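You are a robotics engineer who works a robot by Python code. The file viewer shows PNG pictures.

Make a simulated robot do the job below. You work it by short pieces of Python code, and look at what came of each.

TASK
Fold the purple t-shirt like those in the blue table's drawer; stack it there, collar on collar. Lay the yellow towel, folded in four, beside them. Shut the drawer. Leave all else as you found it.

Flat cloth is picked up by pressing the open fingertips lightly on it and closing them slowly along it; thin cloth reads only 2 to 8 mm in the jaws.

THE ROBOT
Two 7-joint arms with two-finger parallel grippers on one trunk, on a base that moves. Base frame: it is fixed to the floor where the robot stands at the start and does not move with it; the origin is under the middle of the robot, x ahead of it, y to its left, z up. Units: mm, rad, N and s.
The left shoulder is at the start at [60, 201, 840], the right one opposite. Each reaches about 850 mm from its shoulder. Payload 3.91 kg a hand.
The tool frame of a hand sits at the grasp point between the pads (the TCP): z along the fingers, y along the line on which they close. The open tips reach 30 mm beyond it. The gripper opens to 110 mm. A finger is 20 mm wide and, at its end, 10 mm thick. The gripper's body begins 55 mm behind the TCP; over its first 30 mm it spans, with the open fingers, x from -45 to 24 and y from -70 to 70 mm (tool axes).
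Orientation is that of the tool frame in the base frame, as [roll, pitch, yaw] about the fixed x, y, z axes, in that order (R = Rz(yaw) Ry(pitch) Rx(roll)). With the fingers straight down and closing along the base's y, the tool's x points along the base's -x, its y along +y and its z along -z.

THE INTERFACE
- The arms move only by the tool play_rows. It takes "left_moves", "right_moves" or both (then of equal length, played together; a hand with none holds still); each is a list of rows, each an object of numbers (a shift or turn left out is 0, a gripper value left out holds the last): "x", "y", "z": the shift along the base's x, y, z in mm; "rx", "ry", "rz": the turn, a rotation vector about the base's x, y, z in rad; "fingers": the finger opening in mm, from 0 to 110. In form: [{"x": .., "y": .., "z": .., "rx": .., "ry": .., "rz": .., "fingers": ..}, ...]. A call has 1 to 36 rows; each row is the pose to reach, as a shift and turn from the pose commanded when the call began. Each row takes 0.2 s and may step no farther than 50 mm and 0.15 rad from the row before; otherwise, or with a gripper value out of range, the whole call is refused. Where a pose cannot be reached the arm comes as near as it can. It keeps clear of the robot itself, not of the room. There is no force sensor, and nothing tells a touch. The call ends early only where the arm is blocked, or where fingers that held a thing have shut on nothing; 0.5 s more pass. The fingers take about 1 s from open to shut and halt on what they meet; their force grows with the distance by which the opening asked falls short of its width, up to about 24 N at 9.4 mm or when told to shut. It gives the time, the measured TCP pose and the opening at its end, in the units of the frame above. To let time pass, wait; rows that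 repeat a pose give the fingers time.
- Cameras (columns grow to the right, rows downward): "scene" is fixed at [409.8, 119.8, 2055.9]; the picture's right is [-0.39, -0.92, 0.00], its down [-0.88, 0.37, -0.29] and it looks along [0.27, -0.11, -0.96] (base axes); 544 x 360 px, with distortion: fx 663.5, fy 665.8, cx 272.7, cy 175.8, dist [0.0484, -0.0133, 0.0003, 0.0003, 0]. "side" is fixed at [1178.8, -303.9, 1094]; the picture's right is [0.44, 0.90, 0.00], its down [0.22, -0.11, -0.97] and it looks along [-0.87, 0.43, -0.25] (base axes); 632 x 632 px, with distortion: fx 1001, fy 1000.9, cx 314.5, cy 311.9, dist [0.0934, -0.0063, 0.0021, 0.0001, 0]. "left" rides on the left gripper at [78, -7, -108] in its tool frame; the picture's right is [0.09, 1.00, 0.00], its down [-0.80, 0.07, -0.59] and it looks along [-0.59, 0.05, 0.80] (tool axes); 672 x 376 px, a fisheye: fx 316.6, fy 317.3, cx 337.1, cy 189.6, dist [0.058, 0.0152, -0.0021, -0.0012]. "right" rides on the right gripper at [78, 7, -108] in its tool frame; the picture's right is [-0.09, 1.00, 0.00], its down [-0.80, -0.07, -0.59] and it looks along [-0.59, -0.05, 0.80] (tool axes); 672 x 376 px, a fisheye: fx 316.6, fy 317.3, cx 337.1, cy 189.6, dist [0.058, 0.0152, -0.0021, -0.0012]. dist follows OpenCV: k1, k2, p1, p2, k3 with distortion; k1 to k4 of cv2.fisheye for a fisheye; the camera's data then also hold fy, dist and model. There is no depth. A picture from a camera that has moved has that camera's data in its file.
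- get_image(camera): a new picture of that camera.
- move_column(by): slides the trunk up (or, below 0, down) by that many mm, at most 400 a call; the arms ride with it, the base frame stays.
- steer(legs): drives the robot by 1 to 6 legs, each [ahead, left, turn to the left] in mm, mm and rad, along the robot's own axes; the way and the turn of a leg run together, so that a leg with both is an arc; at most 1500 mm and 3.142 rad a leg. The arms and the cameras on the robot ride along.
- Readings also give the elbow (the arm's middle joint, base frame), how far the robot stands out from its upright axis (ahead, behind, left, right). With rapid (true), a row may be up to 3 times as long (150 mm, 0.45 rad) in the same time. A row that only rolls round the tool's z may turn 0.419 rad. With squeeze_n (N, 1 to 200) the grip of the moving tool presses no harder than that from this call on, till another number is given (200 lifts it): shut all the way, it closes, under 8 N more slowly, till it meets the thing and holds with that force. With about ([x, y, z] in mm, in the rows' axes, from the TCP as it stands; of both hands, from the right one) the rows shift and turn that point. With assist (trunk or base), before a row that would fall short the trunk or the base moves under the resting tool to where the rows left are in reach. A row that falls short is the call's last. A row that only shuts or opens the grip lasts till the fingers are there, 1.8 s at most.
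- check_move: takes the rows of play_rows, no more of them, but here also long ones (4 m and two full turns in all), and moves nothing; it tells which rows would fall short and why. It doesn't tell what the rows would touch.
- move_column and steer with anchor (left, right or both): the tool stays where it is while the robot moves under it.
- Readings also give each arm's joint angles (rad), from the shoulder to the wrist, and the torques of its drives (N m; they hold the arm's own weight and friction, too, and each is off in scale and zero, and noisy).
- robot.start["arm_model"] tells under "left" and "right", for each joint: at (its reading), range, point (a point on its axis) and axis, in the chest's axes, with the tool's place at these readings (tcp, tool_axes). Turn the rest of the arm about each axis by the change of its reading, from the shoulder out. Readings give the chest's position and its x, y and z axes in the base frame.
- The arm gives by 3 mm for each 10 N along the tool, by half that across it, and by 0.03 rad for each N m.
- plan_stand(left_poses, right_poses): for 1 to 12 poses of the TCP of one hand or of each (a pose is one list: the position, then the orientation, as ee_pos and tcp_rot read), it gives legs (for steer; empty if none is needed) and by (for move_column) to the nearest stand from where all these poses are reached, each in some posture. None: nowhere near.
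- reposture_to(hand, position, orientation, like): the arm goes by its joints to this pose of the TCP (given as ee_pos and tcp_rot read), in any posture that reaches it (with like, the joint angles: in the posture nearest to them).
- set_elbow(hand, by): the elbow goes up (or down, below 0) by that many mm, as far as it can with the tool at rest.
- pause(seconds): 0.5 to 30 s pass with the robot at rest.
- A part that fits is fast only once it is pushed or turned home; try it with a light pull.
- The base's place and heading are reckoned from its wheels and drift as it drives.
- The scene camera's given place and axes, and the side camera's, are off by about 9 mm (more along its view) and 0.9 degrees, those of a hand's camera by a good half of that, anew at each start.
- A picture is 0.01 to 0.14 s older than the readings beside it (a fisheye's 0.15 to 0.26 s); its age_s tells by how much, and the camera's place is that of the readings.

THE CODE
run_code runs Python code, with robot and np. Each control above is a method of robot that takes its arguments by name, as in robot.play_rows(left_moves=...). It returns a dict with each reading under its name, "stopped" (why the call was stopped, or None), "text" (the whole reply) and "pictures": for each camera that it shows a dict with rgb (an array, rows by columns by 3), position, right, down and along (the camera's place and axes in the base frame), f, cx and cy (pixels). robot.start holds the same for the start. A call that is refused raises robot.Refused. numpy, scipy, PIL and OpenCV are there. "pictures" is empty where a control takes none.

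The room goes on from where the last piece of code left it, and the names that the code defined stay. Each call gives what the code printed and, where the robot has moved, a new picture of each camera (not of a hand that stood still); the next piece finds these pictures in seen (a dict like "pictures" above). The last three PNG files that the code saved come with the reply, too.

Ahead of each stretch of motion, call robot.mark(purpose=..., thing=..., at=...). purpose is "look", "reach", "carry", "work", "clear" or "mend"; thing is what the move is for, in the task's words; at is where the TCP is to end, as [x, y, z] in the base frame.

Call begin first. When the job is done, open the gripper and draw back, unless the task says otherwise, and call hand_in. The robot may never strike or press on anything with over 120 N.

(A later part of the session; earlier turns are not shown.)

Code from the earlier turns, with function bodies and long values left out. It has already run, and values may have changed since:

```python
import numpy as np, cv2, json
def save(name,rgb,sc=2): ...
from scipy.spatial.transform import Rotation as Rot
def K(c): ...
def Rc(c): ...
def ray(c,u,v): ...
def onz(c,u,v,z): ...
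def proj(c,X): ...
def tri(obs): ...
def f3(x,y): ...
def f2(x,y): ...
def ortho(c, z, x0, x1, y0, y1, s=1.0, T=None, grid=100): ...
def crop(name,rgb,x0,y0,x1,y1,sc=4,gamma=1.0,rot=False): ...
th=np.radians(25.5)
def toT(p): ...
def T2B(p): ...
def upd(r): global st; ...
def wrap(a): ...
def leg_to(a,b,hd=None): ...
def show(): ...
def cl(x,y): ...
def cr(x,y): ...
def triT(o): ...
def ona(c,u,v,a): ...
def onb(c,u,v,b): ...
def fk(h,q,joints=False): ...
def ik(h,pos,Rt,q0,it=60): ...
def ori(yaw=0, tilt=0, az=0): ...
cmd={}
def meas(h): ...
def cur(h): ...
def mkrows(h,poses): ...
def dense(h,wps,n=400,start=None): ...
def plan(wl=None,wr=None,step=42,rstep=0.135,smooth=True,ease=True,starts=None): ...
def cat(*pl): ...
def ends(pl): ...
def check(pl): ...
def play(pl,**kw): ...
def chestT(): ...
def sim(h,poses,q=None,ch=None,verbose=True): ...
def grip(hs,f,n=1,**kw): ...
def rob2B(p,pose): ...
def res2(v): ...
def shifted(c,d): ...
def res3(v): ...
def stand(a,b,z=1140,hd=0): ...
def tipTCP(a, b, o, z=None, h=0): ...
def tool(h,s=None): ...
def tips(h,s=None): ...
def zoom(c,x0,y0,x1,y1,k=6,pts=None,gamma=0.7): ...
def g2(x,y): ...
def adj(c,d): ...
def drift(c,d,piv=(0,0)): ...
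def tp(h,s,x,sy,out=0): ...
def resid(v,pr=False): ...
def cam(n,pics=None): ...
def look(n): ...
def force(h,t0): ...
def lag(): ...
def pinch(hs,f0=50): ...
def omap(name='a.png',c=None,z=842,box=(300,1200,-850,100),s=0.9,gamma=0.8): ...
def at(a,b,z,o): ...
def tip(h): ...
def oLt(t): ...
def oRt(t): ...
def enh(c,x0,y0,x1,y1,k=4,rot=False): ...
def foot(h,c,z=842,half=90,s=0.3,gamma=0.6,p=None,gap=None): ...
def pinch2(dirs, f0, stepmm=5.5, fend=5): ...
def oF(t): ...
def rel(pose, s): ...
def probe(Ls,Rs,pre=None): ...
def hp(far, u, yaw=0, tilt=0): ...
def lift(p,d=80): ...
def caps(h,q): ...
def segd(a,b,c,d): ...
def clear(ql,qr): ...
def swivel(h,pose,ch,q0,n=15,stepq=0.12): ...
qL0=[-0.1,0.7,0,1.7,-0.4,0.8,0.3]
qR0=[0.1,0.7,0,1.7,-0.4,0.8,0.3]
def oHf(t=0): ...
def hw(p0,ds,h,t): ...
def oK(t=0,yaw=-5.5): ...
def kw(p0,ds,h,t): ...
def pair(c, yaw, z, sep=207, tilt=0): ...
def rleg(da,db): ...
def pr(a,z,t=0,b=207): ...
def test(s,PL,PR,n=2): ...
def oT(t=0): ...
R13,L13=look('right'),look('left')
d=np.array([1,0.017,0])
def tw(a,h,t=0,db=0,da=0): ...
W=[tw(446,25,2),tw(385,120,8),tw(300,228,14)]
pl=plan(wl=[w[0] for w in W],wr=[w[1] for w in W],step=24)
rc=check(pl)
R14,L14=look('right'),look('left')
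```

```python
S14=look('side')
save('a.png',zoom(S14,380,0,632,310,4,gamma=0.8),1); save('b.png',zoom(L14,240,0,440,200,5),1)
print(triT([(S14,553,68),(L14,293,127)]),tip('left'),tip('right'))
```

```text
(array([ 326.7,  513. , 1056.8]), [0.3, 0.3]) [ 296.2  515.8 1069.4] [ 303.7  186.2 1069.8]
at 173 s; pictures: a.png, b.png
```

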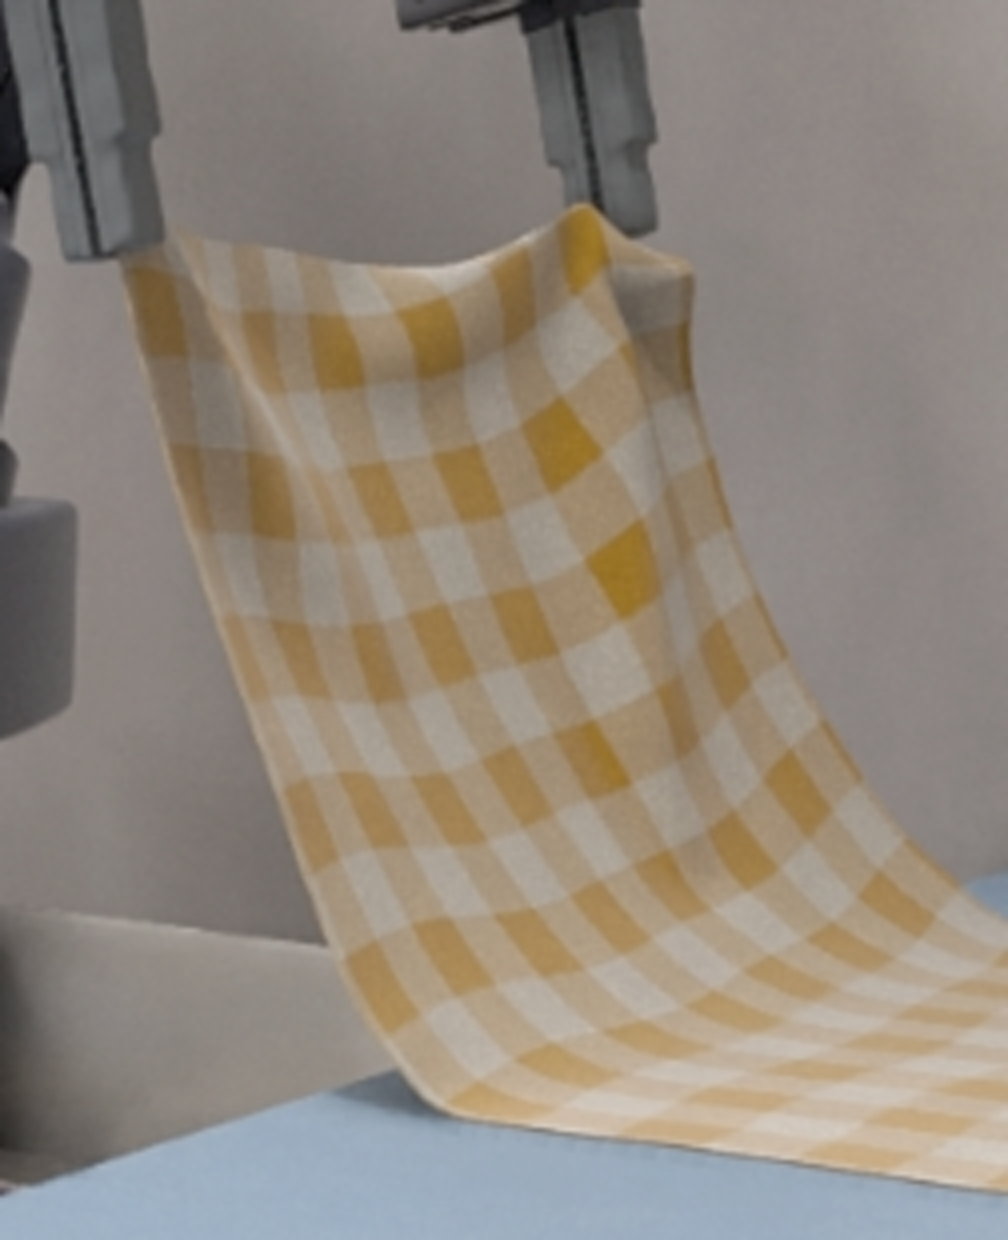

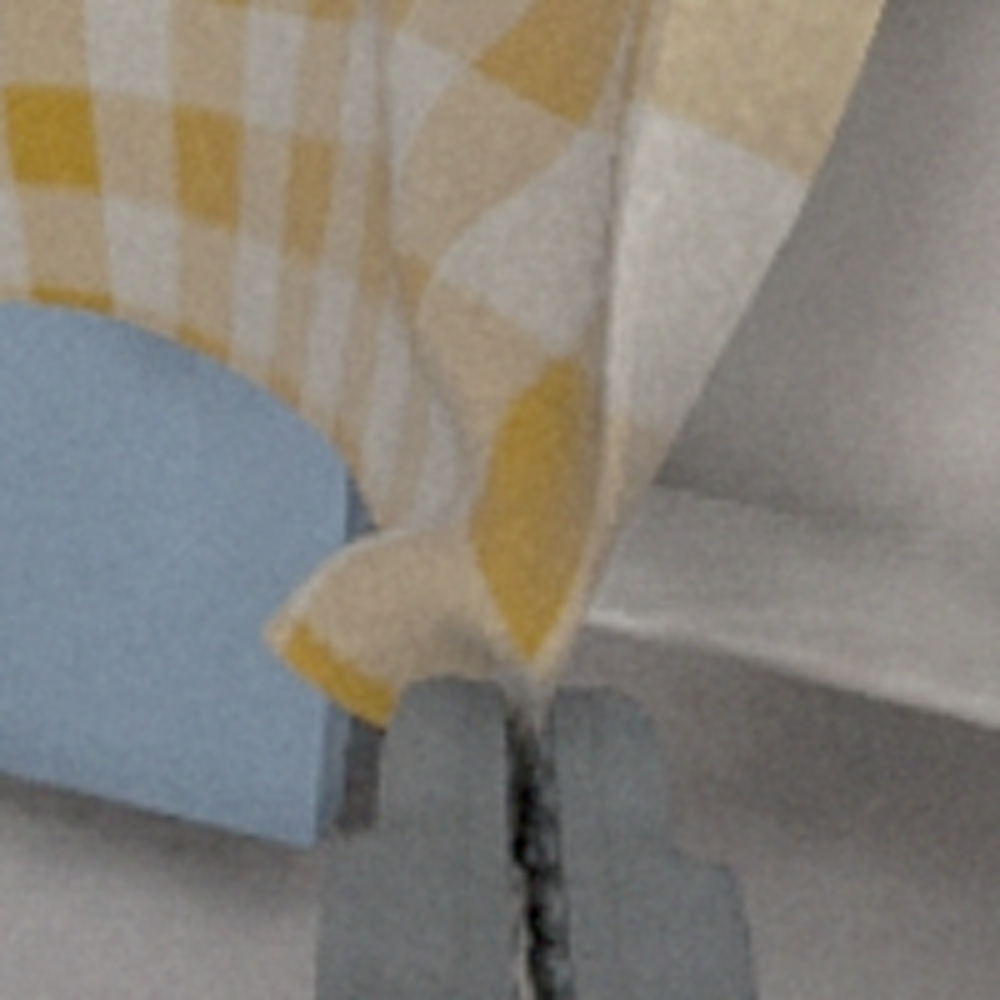

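```python
W=[tw(280,228,14),tw(330,240,8,8,0),tw(392,246,0,15,-2),tw(500,142,-2,20,-3),tw(590,52,-3,24,-3)]
pl=plan(wl=[w[0] for w in W],wr=[w[1] for w in W],step=24)
W2=[tw(636,9,-3,25,-3),tw(670,8,8,25,-3)]
rc=check(cat(pl,plan(wl=[w[0] for w in W2],wr=[w[1] for w in W2],starts=ends(pl))))
if 'every row' in rc['text']: r=play(pl); lag()
R14,L14=look('right'),look('left')
save('a.png',np.hstack([ortho(L14,841,350,750,400,620,s=0.4,T=T2B,grid=20),ortho(R14,841,350,750,130,350,s=0.4,T=T2B,grid=20)]),1)
```

```text
23 rows: every row is in reach
left cmd [585.1 540.5 923. ] lag [-0.2 -0.6 -0.5] gap 2.6 tq [-7.36, -18.4, 1.19, -4.91, 0.04, -0.01, 0.1]
right cmd [598.1 210.  923. ] lag [0.9 0.2 0.1] gap 2.0 tq [-6.81, -21.95, -1.35, -8.1, 0.03, -0.04, 0.01]
at 177 s; pictures: scene, right, left, side, a.png
```

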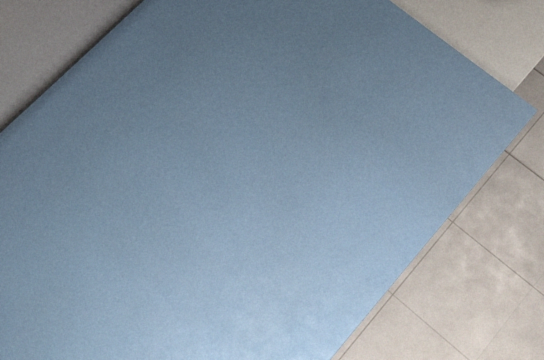

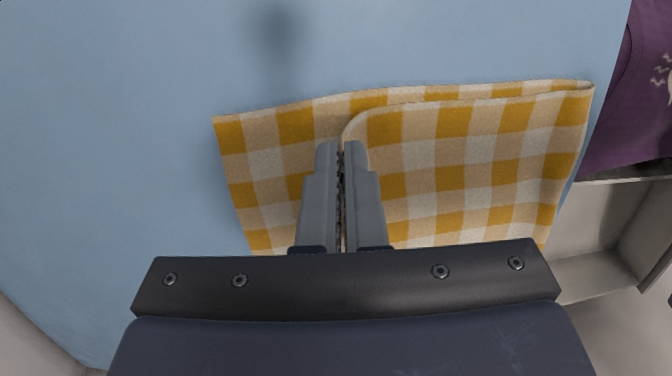

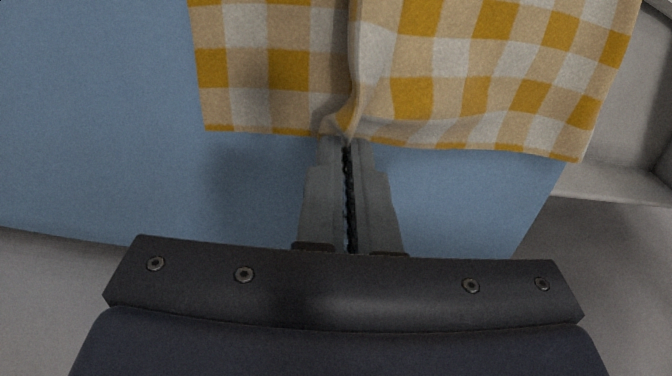

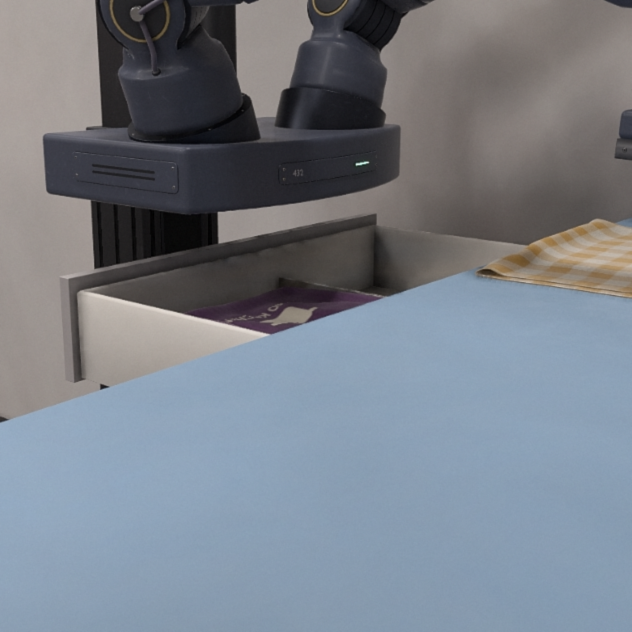

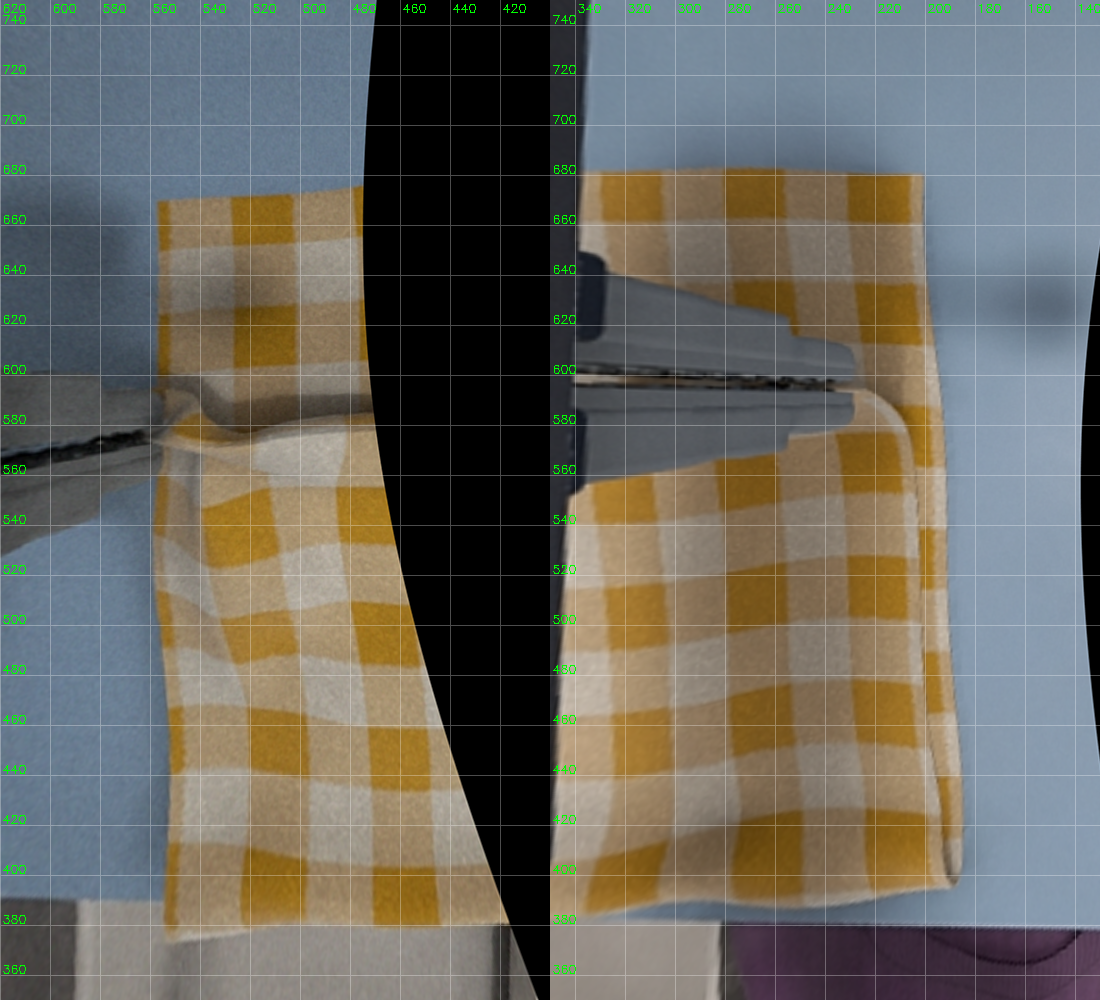

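```python
W=[tw(625,40,1,26,-2),tw(652,10,5,27,-2)]
pl=plan(wl=[w[0] for w in W],wr=[w[1] for w in W],step=16)
W2=[tw(685,8,13,27,-2)]
rc=check(cat(pl,plan(wl=[w[0] for w in W2],wr=[w[1] for w in W2],starts=ends(pl))))
if 'every row' in rc['text']: r=play(pl); lag()
R14,L14=look('right'),look('left')
save('a.png',np.hstack([ortho(L14,842,350,750,400,620,s=0.4,T=T2B,grid=20),ortho(R14,842,350,750,130,350,s=0.4,T=T2B,grid=20)]),1)
```

```text
8 rows: every row is in reach
left cmd [643.9 543.5 880.9] lag [0.3 0.1 0.3] gap 2.6 tq [-7.86, -19.71, 1.31, -5.31, 0.06, -0.2, 0.06]
right cmd [654.9 213.  880.9] lag [-0.2 -0.2  0.2] gap 2.0 tq [-6.88, -23.02, -0.97, -8.47, 0.02, -0.08, -0.07]
at 179 s; pictures: scene, right, left, side, a.png
```

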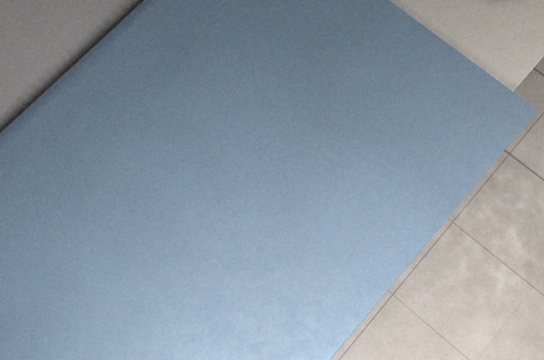

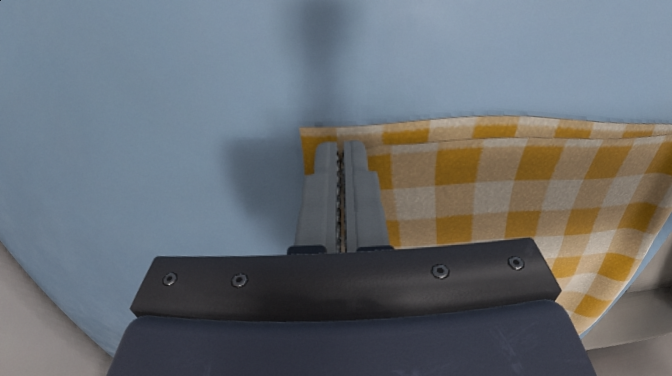

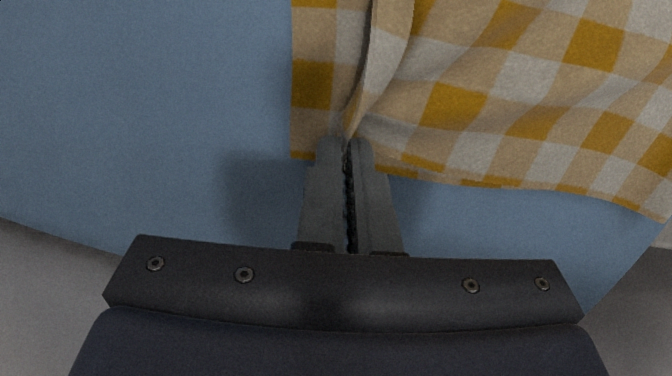

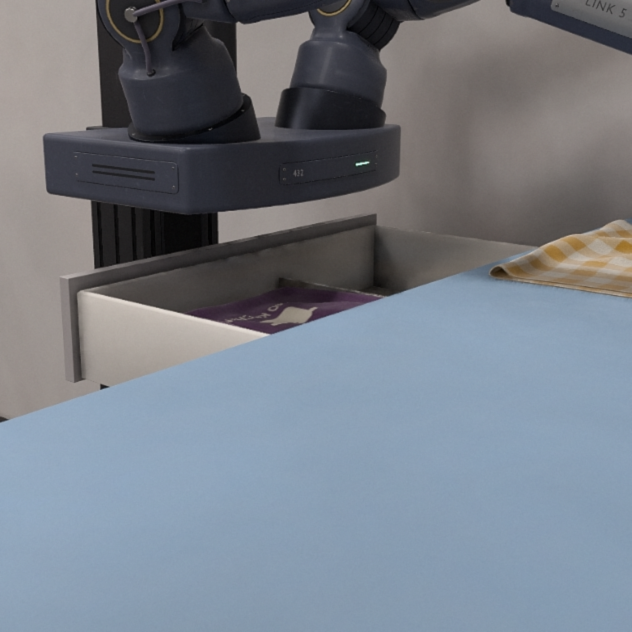

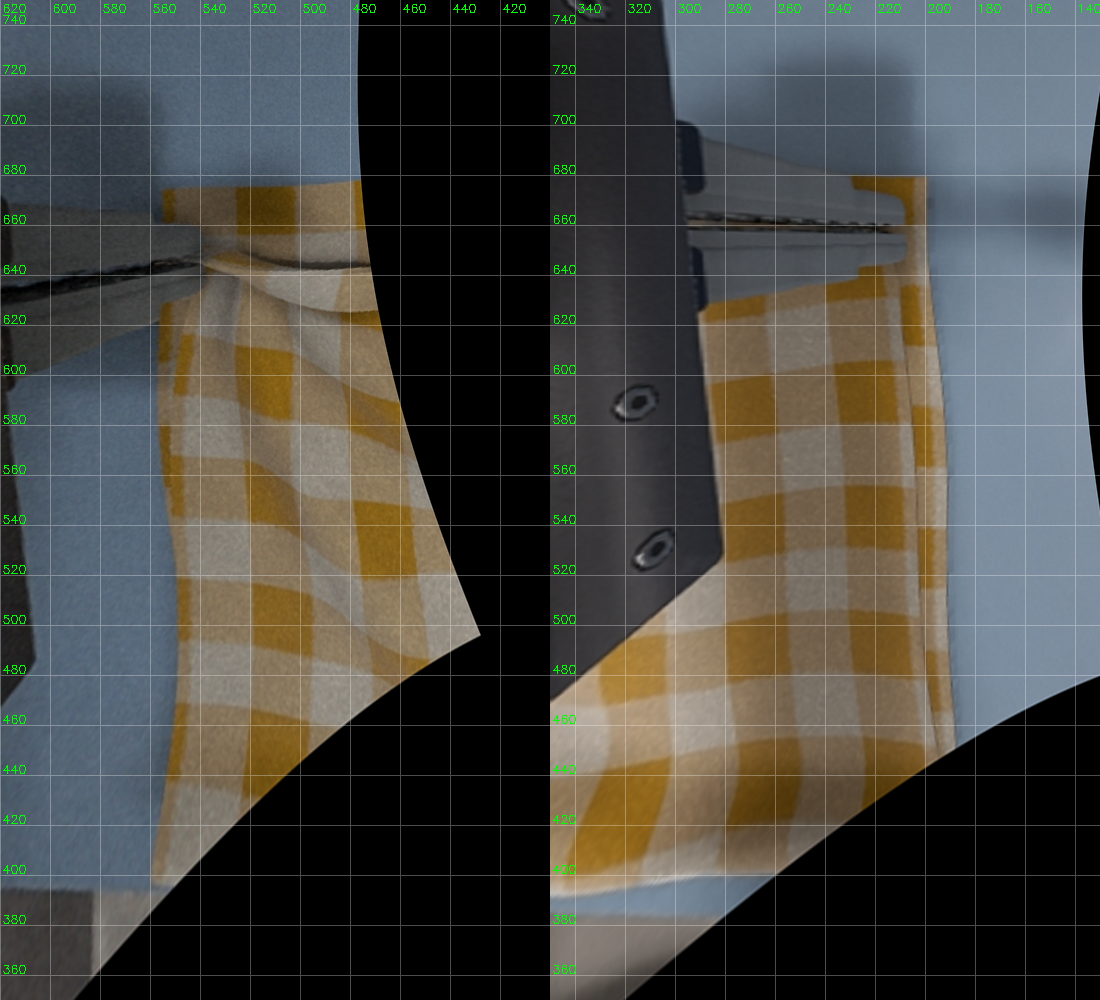

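```python
def t2(aL,bL,aR,bR,h,t):
    o=oT(t); return (at(aL,bL,841+h,o),o),(at(aR,bR,841+h,o),o)
seq=[(t2(650,546,658,209,8,5),None),(t2(653,548,659,205,7,6),None),(t2(654,548,660,205,7,6),12),(t2(657,548,663,205,7,7),22),(t2(662,548,668,205,7,8),26)]
pl={h:[(*w[i],f) for w,f in seq] for i,h in enumerate(('left','right'))}
W=[t2(692,548,698,205,7,14),t2(696,548,702,205,22,15),t2(640,520,640,205,100,14)]
pl=cat(pl,plan(wl=[w[0] for w in W],wr=[w[1] for w in W],step=18,starts=ends(pl)))
robot.mark(purpose='clear',thing='the yellow towel',at=list(T2B(W[-1][0][0])))
rc=check(pl)
if 'every row' in rc['text']: r=play(pl); lag()
R15,L15=look('right'),look('left')
save('a.png',np.hstack([ortho(L15,842,350,750,400,620,s=0.4,T=T2B,grid=20),ortho(R15,842,350,750,130,450,s=0.4,T=T2B,grid=20)]),1)
```

```text
15 rows: every row is in reach
left cmd [632.7 519.9 970.1] lag [ 0.3 -0.3 -0.2] gap 26.4 tq [-6.28, -17.21, 1.24, -5.58, 0.09, -0.24, 0.06]
right cmd [632.7 204.9 970.1] lag [-0.6  0.2  0.3] gap 25.8 tq [-6.17, -19.63, -1.67, -9.26, -0.04, -0.11, 0.02]
at 183 s; pictures: scene, right, left, side, a.png
```

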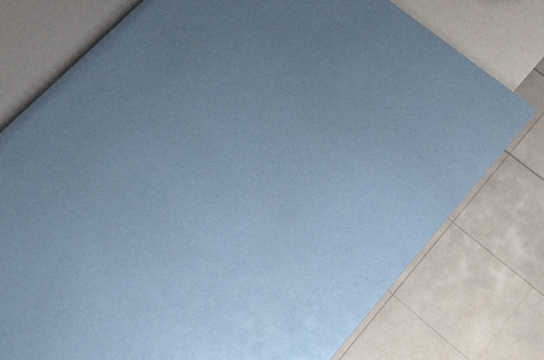

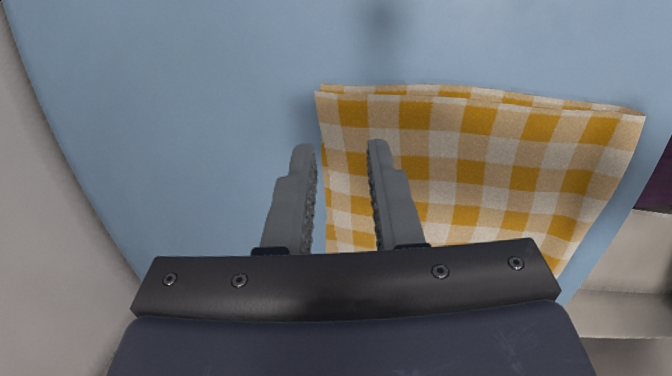

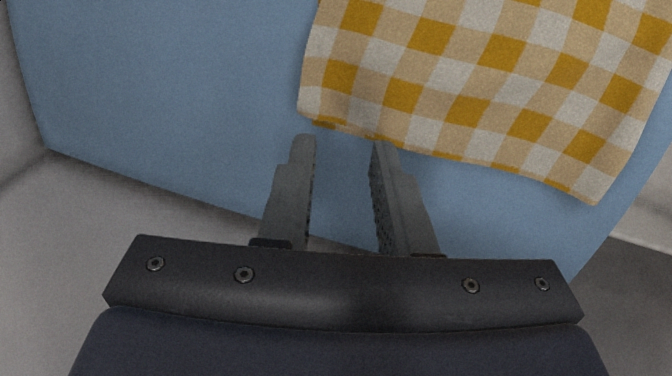

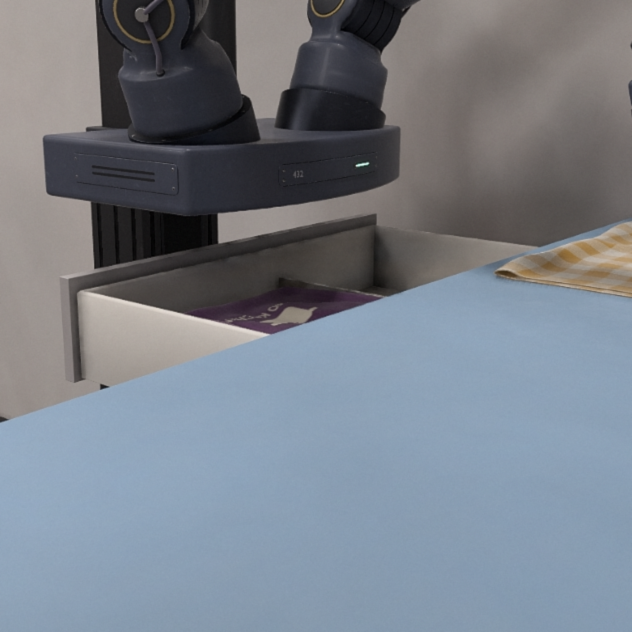

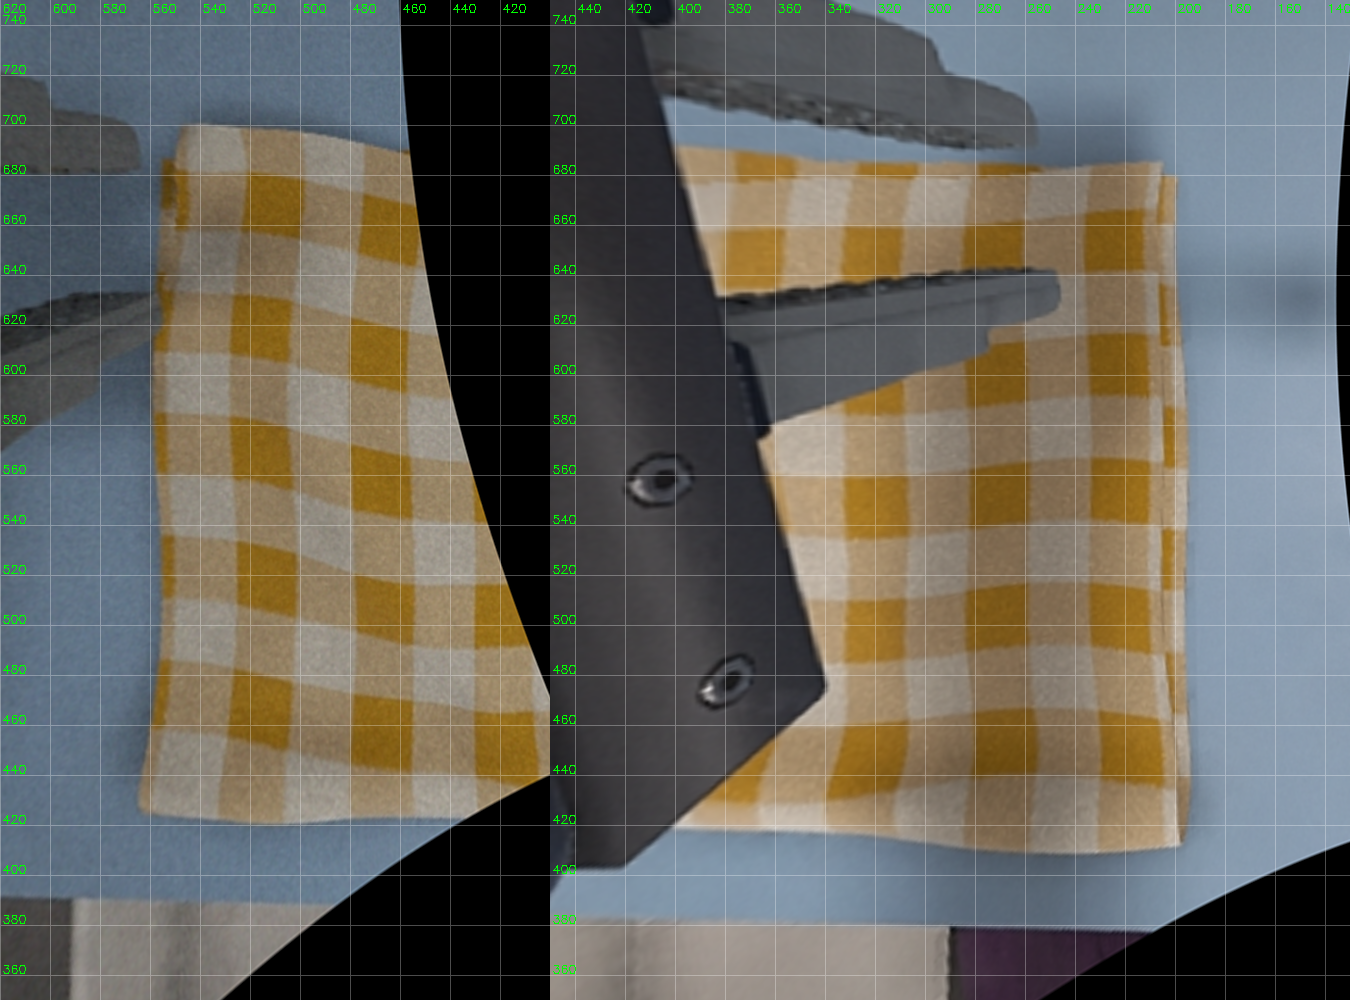

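```python
show()
print(cmd)
```

```text
t 182.7 base [-36.8 271.1] hd 0.003 chest z 1140.2 out [710.0, 290.0, 290.0, 300.0]
left [633.1 519.6 969.9] z [ 0.25  0.01 -0.97] y [-0.97 -0.02 -0.25] gap 26.4 elb [ 306.  504. 1320.] q [-0.112, 1.009, -0.347, 1.065, -0.058, 0.819, 1.538]
right [632.2 205.1 970.4] z [ 0.24  0.   -0.97] y [-0.97 -0.02 -0.24] gap 25.8 elb [ 297.  183. 1302.] q [-0.532, 1.23, -0.695, 0.981, 0.323, 0.894, -1.504]
{'left': (array([632.74344851, 519.87333642, 970.10887179]), Rotation.from_matrix(array([[ 1.74524064e-02, -9.70147946e-01,  2.41885050e-01],
                            [-9.99847695e-01, -1.69339954e-02,  4.22211925e-03],
                            [-5.55111512e-17, -2.41921896e-01, -9.70295726e-01]]))), 'right': (array([632.74344851, 204.87333642, 970.10887179]), Rotation.from_matrix(array([[ 1.74524064e-02, -9.70147946e-01,  2.41885050e-01],
                            [-9.99847695e-01, -1.69339954e-02,  4.22211925e-03],
                            [-5.55111512e-17, -2.41921896e-01, -9.70295726e-01]])))}
at 183 s; pictures: none, as the robot has not moved
```

```python
cl=look('left'); cr=look('right'); cs=look('side')
save('l.png',cl['rgb'],1); save('r.png',cr['rgb'],1); save('s.png',cs['rgb'],1)
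```

```text
at 183 s; pictures: l.png, r.png, s.png
```

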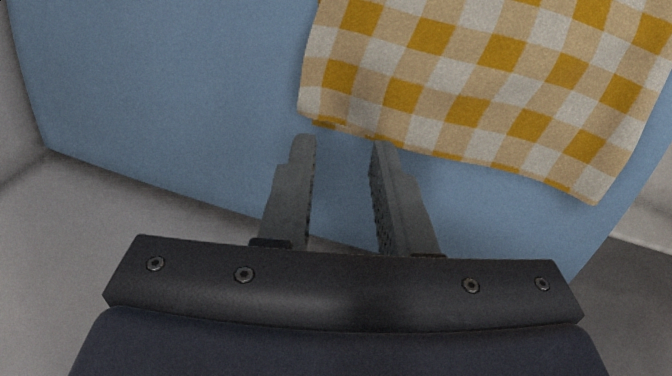

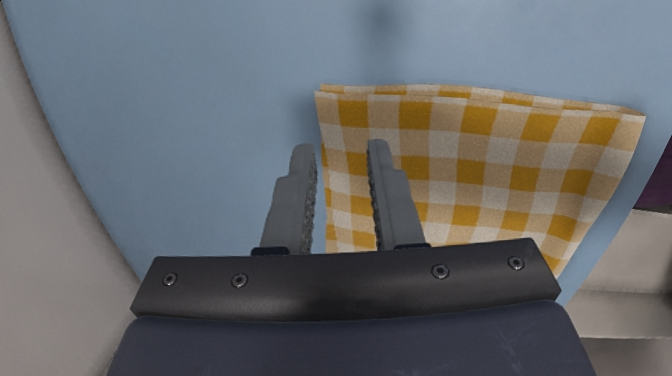

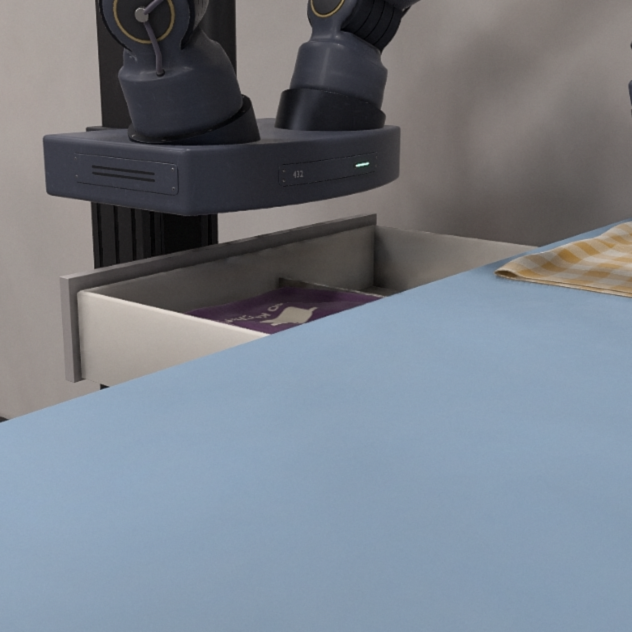

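```python
omap('a.png',cr,z=843,box=(360,760,120,480),s=0.5,gamma=0.7)
omap('b.png',cl,z=843,box=(360,760,330,690),s=0.5,gamma=0.7)
for nm,uv in (('far top',(315,91)),('far bottom',(322,84)),('near',(645,116)),('mid top',(470,93)),('mid bottom',(470,86))):
    print(nm,np.round(onz(cr,*uv,844),1))
for nm,uv in (('far',(298,112)),('near',(594,205))):
    print(nm,np.round(onz(cl,*uv,844),1))
save('z.png',zoom(cr,300,70,660,140,k=3),1)
```

```text
far top [528.8 479.5 844. ]
far bottom [525.6 471.3 844. ]
near [288.5 356.6 844. ]
mid top [422.8 423.  844. ]
mid bottom [425.7 418.4 844. ]
far [395.3 793.3 844. ]
near [144.3 692.5 844. ]
at 183 s; pictures: a.png, b.png, z.png
```

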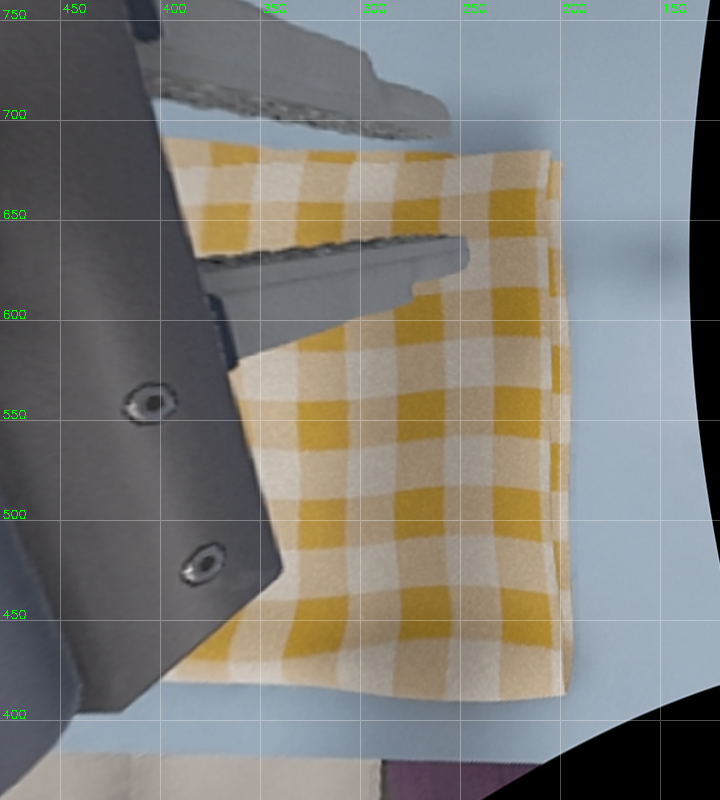

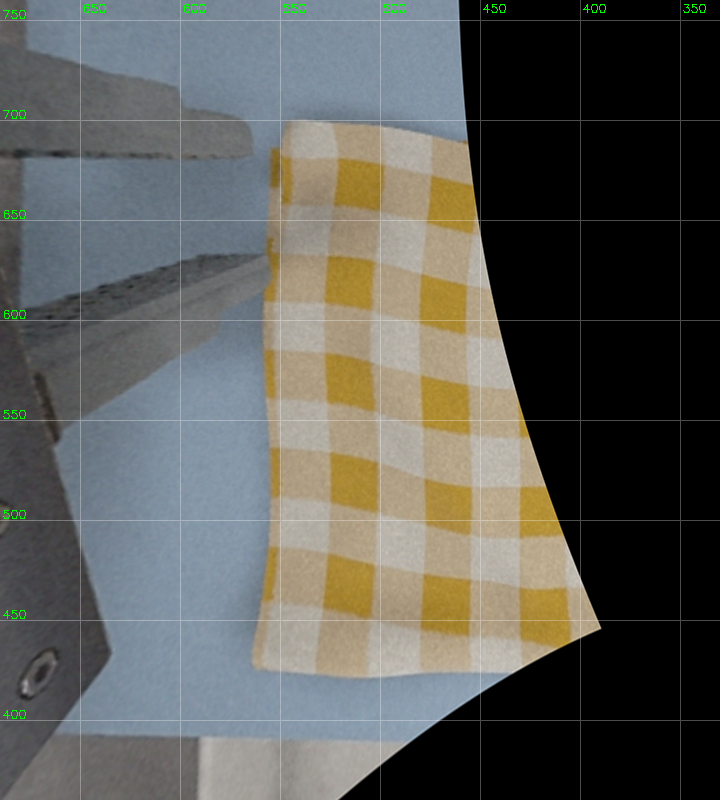

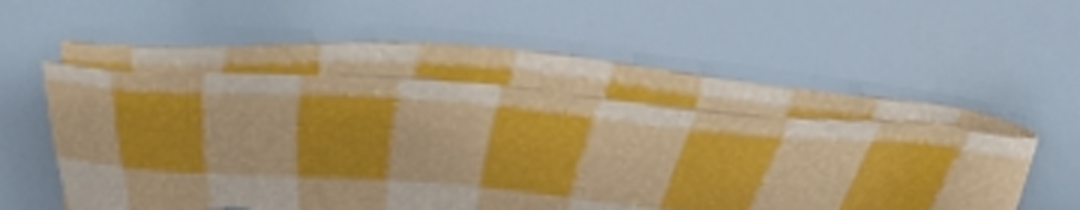

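```python
print(qL0,qR0)
def PP(aN,b,z,t,d=228,tn=None):
    oF=ori(0,t,0); oN=ori(0,t if tn is None else tn,0)
    return (at(aN+d,b,z,oF),oF),(at(aN,b,z,oN),oN)
s0=(-37,271,0)
for nm,P in (('pinch22',PP(432,210,842,22)),('pinch18',PP(432,210,842,18)),('lift1',PP(420,270,960,20)),('lift2',PP(360,300,1100,16)),('lift3',PP(270,310,1190,10))):
    print(nm,test(s0,*P))
```

```text
[-0.1, 0.7, 0, 1.7, -0.4, 0.8, 0.3] [0.1, 0.7, 0, 1.7, -0.4, 0.8, 0.3]
pinch22 ((3, 'el', 'fo'), 32, np.float64(0.66), np.float64(1.97), 'elb b', 348)
pinch18 ((18, 'el', 'fo'), 41, np.float64(0.52), np.float64(1.92), 'elb b', 350)
lift1 ((34, 'fo', 'wr'), 50, np.float64(0.91), np.float64(1.9), 'elb b', 403)
lift2 ((25, 'fo', 'wr'), 43, np.float64(1.05), np.float64(1.81), 'elb b', 447)
lift3 ((31, 'fo', 'wr'), 50, np.float64(1.16), np.float64(1.72), 'elb b', 477)
at 183 s; pictures: none, as the robot has not moved
```

```python
for s in ((-220,250,0),(-220,290,0),(-200,270,0),(-220,270,-8),(-220,270,8)):
    print(s)
    for nm,P in (('high',PP(85,s[1]+40,1190,10)),('over',PP(85,400,1095,10)),('touch',PP(85,410,1010,10)),('apex',PP(85,585,835,10)),('mid',PP(85,510,760,10)),('end',PP(85,438,688,10))):
        print('  ',nm,test(s,*P))
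```

```text
(-220, 250, 0)
   high ((31, 'fo', 'wr'), 50, np.float64(1.17), np.float64(1.72), 'elb b', 458)
   over ((15, 'fo', 'wr'), 27, np.float64(1.51), np.float64(1.62), 'elb b', 510)
   touch ((18, 'up', 'wr'), 27, np.float64(1.63), np.float64(1.71), 'elb b', 507)
   apex ((4, 'up', 'fo'), 28, np.float64(1.57), np.float64(0.94), 'elb b', 593)
   mid ((8, 'up', 'fo'), 33, np.float64(1.56), np.float64(1.25), 'elb b', 536)
   end ((-7, 'up', 'el'), 9, np.float64(1.45), np.float64(1.42), 'elb b', 466)
(-220, 290, 0)
   high ((31, 'fo', 'wr'), 50, np.float64(1.17), np.float64(1.72), 'elb b', 498)
   over ((25, 'fo', 'wr'), 40, np.float64(1.48), np.float64(1.75), 'elb b', 531)
   touch ((34, 'up', 'wr'), 45, np.float64(1.6), np.float64(1.84), 'elb b', 526)
   apex ((6, 'up', 'fo'), 30, np.float64(1.62), np.float64(1.17), 'elb b', 608)
   mid ((9, 'up', 'fo'), 32, np.float64(1.58), np.float64(1.43), 'elb b', 543)
   end ((-12, 'up', 'el'), 1, np.float64(1.44), np.float64(1.56), 'elb b', 472)
(-200, 270, 0)
   high ((36, 'fo', 'wr'), 53, np.float64(1.26), np.float64(1.76), 'elb b', 485)
   over ((24, 'fo', 'wr'), 35, np.float64(1.58), np.float64(1.73), 'elb b', 526)
   touch ((20, 'up', 'wr'), 29, np.float64(1.7), np.float64(1.81), 'elb b', 519)
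   apex ((-5, 'up', 'fo'), 19, np.float64(1.68), np.float64(1.1), 'elb b', 601)
   mid ((-2, 'up', 'fo'), 20, np.float64(1.65), np.float64(1.38), 'elb b', 535)
   end ((-15, 'up', 'el'), -6, np.float64(1.53), np.float64(1.53), 'elb b', 459)
(-220, 270, -8)
   high ((37, 'fo', 'wr'), 54, np.float64(1.31), np.float64(1.65), 'elb b', 484)
   over ((17, 'up', 'wr'), 29, np.float64(1.61), np.float64(1.61), 'elb b', 521)
   touch ((10, 'up', 'wr'), 19, np.float64(1.73), np.float64(1.69), 'elb b', 512)
   apex ((-13, 'up', 'fo'), 11, np.float64(1.69), np.float64(0.95), 'elb b', 594)
   mid ((-2, 'up', 'fo'), 21, np.float64(1.68), np.float64(1.25), 'elb b', 530)
   end ((-7, 'up', 'el'), 5, np.float64(1.56), np.float64(1.41), 'elb b', 453)
(-220, 270, 8)
   high ((25, 'fo', 'wr'), 44, np.float64(1.03), np.float64(1.8), 'elb b', 470)
   over ((13, 'fo', 'wr'), 29, np.float64(1.37), np.float64(1.77), 'elb b', 520)
   touch ((37, 'fo', 'wr'), 45, np.float64(1.49), np.float64(1.86), 'elb b', 518)
   apex ((16, 'up', 'fo'), 41, np.float64(1.48), np.float64(1.17), 'elb b', 606)
   mid ((12, 'up', 'fo'), 38, np.float64(1.45), np.float64(1.44), 'elb b', 548)
   end ((-14, 'up', 'el'), 3, np.float64(1.32), np.float64(1.58), 'elb b', 483)
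at 183 s; pictures: none, as the robot has not moved
```

```python
def test2(s,PL,PR,n=3):
    ch=stand(s[0],s[1],s[3] if len(s)>3 else 1140,np.radians(s[2])); A=swivel('left',PL,ch,qL0,n,0.2); B=swivel('right',PR,ch,qR0,n,0.2)
    if not(A and B): return 'unreach',len(A),len(B)
    eb=lambda q:(ch[1]@fk('left',q,True)[2][3]+ch[0])[1]
    best=max(((clear(a,b)[0],i,j) for i,a in enumerate(A) if eb(a)<630 for j,b in enumerate(B)),default=None)
    return clear(A[0],B[0]),best,round(float(A[0][3]),2),round(float(B[0][3]),2),'elb b',round(eb(A[0]))
def PQ(aN,b,z,tF,tN,sF=0,sN=0,d=228):
    oF=Rot.from_rotvec([np.radians(sF),0,0])*ori(0,tF,0); oN=Rot.from_rotvec([np.radians(sN),0,0])*ori(0,tN,0)
    return (at(aN+d,b,z,oF),oF),(at(aN,b,z,oN),oN)
print(PQ(85,438,688,0,0,0,10)[1][1].as_matrix()[:,2])
for s in ((-220,280,0,1140),(-220,280,0,1060),(-260,280,0,1060),(-260,260,0,1140),(-180,260,0,1060)):
    for tt in ((10,10,0,0),(0,0,0,0),(0,0,0,10),(5,10,0,10),(0,10,-10,10)):
        print(s,tt,test2(s,*PQ(85,440,688,*tt)))
```

```text
[ 0.          0.17364818 -0.98480775]
(-220, 280, 0, 1140) (10, 10, 0, 0) ((-11, 'up', 'el'), (14, 3, 3), 1.44, 1.52, 'elb b', 472)
(-220, 280, 0, 1140) (0, 0, 0, 0) ((36, 'up', 'el'), (78, 3, 3), 1.27, 1.44, 'elb b', 500)
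(-220, 280, 0, 1140) (0, 0, 0, 10) ((55, 'up', 'el'), (78, 3, 5), 1.27, 1.57, 'elb b', 500)
(-220, 280, 0, 1140) (5, 10, 0, 10) ((5, 'up', 'el'), (28, 3, 3), 1.36, 1.65, 'elb b', 490)
(-220, 280, 0, 1140) (0, 10, -10, 10) ((31, 'up', 'el'), (53, 3, 3), 1.27, 1.65, 'elb b', 556)
(-220, 280, 0, 1060) (10, 10, 0, 0) ((12, 'up', 'fo'), (47, 3, 3), 1.58, 1.66, 'elb b', 486)
(-220, 280, 0, 1060) (0, 0, 0, 0) ((53, 'up', 'fo'), (78, 3, 3), 1.41, 1.58, 'elb b', 509)
(-220, 280, 0, 1060) (0, 0, 0, 10) ((78, 'cam', 'bo'), (78, 3, 6), 1.41, 1.71, 'elb b', 509)
(-220, 280, 0, 1060) (5, 10, 0, 10) ((39, 'up', 'fo'), (62, 3, 3), 1.5, 1.79, 'elb b', 501)
(-220, 280, 0, 1060) (0, 10, -10, 10) ((63, 'up', 'fo'), (71, 3, 6), 1.41, 1.79, 'elb b', 560)
(-260, 280, 0, 1060) (10, 10, 0, 0) ((29, 'up', 'fo'), (71, 3, 3), 1.41, 1.57, 'elb b', 497)
(-260, 280, 0, 1060) (0, 0, 0, 0) ((62, 'up', 'fo'), (78, 3, 4), 1.22, 1.48, 'elb b', 508)
(-260, 280, 0, 1060) (0, 0, 0, 10) ((78, 'cam', 'bo'), (78, 4, 3), 1.22, 1.6, 'elb b', 508)
(-260, 280, 0, 1060) (5, 10, 0, 10) ((55, 'up', 'fo'), (83, 3, 3), 1.32, 1.7, 'elb b', 505)
(-260, 280, 0, 1060) (0, 10, -10, 10) ((78, 'up', 'fo'), (96, 3, 4), 1.22, 1.7, 'elb b', 554)
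(-260, 260, 0, 1140) (10, 10, 0, 0) ((8, 'up', 'el'), (51, 3, 3), 1.27, 1.37, 'elb b', 482)
(-260, 260, 0, 1140) (0, 0, 0, 0) ((54, 'up', 'el'), (79, 3, 0), 1.07, 1.27, 'elb b', 495)
(-260, 260, 0, 1140) (0, 0, 0, 10) ((77, 'el', 'fo'), (78, 3, 6), 1.07, 1.4, 'elb b', 495)
(-260, 260, 0, 1140) (5, 10, 0, 10) ((25, 'up', 'el'), (53, 3, 3), 1.18, 1.5, 'elb b', 492)
(-260, 260, 0, 1140) (0, 10, -10, 10) ((49, 'up', 'el'), (74, 3, 3), 1.07, 1.5, 'elb b', 543)
(-180, 260, 0, 1060) (10, 10, 0, 0) ((-7, 'up', 'fo'), (18, 3, 3), 1.74, 1.66, 'elb b', 466)
(-180, 260, 0, 1060) (0, 0, 0, 0) ((36, 'up', 'fo'), (54, 3, 3), 1.59, 1.59, 'elb b', 499)
(-180, 260, 0, 1060) (0, 0, 0, 10) ((51, 'sh', 'cam'), (51, 5, 3), 1.59, 1.73, 'elb b', 499)
(-180, 260, 0, 1060) (5, 10, 0, 10) ((18, 'up', 'fo'), (30, 3, 6), 1.67, 1.79, 'elb b', 487)
(-180, 260, 0, 1060) (0, 10, -10, 10) ((26, 'sh', 'wr'), (30, 5, 6), 1.58, 1.79, 'elb b', 557)
at 183 s; pictures: none, as the robot has not moved
```

```python
def R3(P): return [(p,o,None) for p,o in P]
S2=(-230,280,0)
seq0=[PP(470,260,930,18,d=190),PP(432,210,900,18),PP(432,210,842,18),PP(432,234,842,18),PP(425,275,950,17),PP(365,305,1090,12),PP(265,312,1195,3)]
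seq1=[PP(72,322,1195,3),PP(72,345,1120,0),PP(72,400,1090,0),PP(72,402,1020,0),PP(72,490,930,0),PP(72,585,835,0),PP(72,510,760,0),PP(72,438,688,0),PP(72,400,690,0),PP(72,400,900,0)]
Ls=[(P[0][0],P[0][1],None) for P in seq0[1:]]+[rel(P[0],S2) for P in seq1]
Rs=[(P[1][0],P[1][1],None) for P in seq0[1:]]+[rel(P[1],S2) for P in seq1]
r=robot.check_move(left_moves=mkrows('left',Ls),right_moves=mkrows('right',Rs)); print(r['text'])
for P in seq0[1:]: print(test2(s0,*P))
for P in seq1: print(test2(S2,*P))
```

```text
left hand would fall short: row 12 (row 12: the arm would meet the other arm; short by 69.0 mm and 0.0 rad; another posture of the arm reaches the last pose; with assist the robot looks for a place from which the rows are in reach)
((35, 'fo', 'wr'), (53, 3, 5), 0.57, 1.95, 'elb b', 356)
((18, 'el', 'fo'), (50, 3, 4), 0.52, 1.92, 'elb b', 350)
((16, 'el', 'fo'), (52, 3, 4), 0.63, 1.88, 'elb b', 366)
((29, 'fo', 'wr'), (50, 3, 6), 0.81, 1.84, 'elb b', 404)
((19, 'fo', 'wr'), (44, 3, 5), 0.96, 1.75, 'elb b', 444)
((22, 'el', 'wr'), (55, 3, 6), 1.03, 1.65, 'elb b', 470)
((22, 'el', 'wr'), (55, 3, 6), 1.03, 1.64, 'elb b', 480)
((25, 'fo', 'wr'), (52, 3, 6), 1.21, 1.74, 'elb b', 492)
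((17, 'fo', 'wr'), (41, 3, 6), 1.33, 1.64, 'elb b', 520)
((37, 'fo', 'wr'), (51, 3, 4), 1.43, 1.74, 'elb b', 517)
((38, 'up', 'wr'), (39, 6, 3), 1.52, 1.49, 'elb b', 554)
((28, 'up', 'fo'), (56, 1, 3), 1.45, 1.03, 'elb b', 601)
((42, 'up', 'fo'), (78, 3, 3), 1.42, 1.31, 'elb b', 554)
((35, 'up', 'el'), (78, 3, 3), 1.28, 1.46, 'elb b', 498)
((32, 'up', 'el'), (78, 3, 3), 1.27, 1.58, 'elb b', 472)
((67, 'up', 'wr'), (71, 3, 4), 1.49, 1.81, 'elb b', 502)
at 183 s; pictures: scene, side
```

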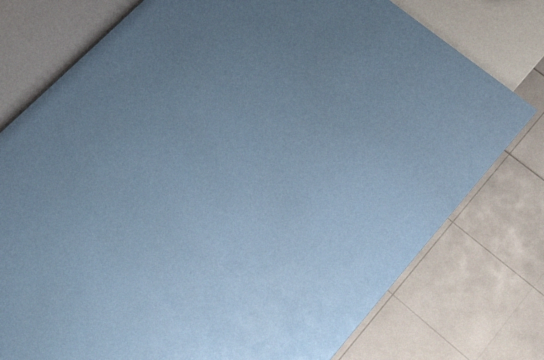

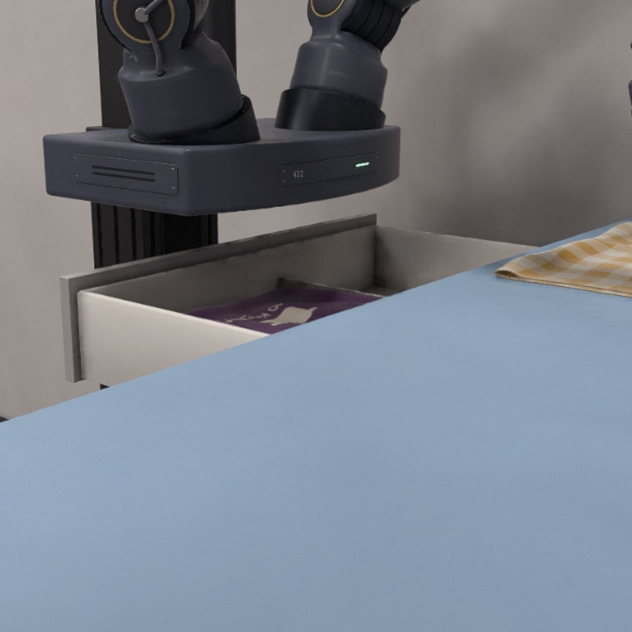

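```python
def chain(S,aN=72,sN=(0,0,5,10,15,20,15,8,5,0),sF=(0,)*10,b0=410):
    W=[(S[1]+35,1195),(S[1]+60,1120),(b0-10,1090),(b0-8,1020),(b0+80,930),(b0+175,835),(b0+100,760),(b0+28,688),(b0-10,690),(b0-10,900)]
    return [PQ(aN,b,z,0,0,f,n) for (b,z),n,f in zip(W,sN,sF)]
def tryS(S,**kw):
    sq=chain(S,**kw)
    Ls=[(P[0][0],P[0][1],None) for P in seq0[1:-1]]+[rel(P[0],S) for P in sq]
    Rs=[(P[1][0],P[1][1],None) for P in seq0[1:-1]]+[rel(P[1],S) for P in sq]
    r=robot.check_move(left_moves=mkrows('left',Ls),right_moves=mkrows('right',Rs)); return r
for S in ((-230,280,0),(-230,310,0),(-260,290,0),(-230,280,8)):
    r=tryS(S); print(S,r['text'][:260])
print({k:v for k,v in r.items() if k not in('pictures','text')})
```

```text
(-230, 280, 0) every row is in reach
(-230, 310, 0) every row is in reach
(-260, 290, 0) every row is in reach
(-230, 280, 8) every row is in reach
{'stopped': None, 'every row is in reach': ''}
at 183 s; pictures: scene, side
```

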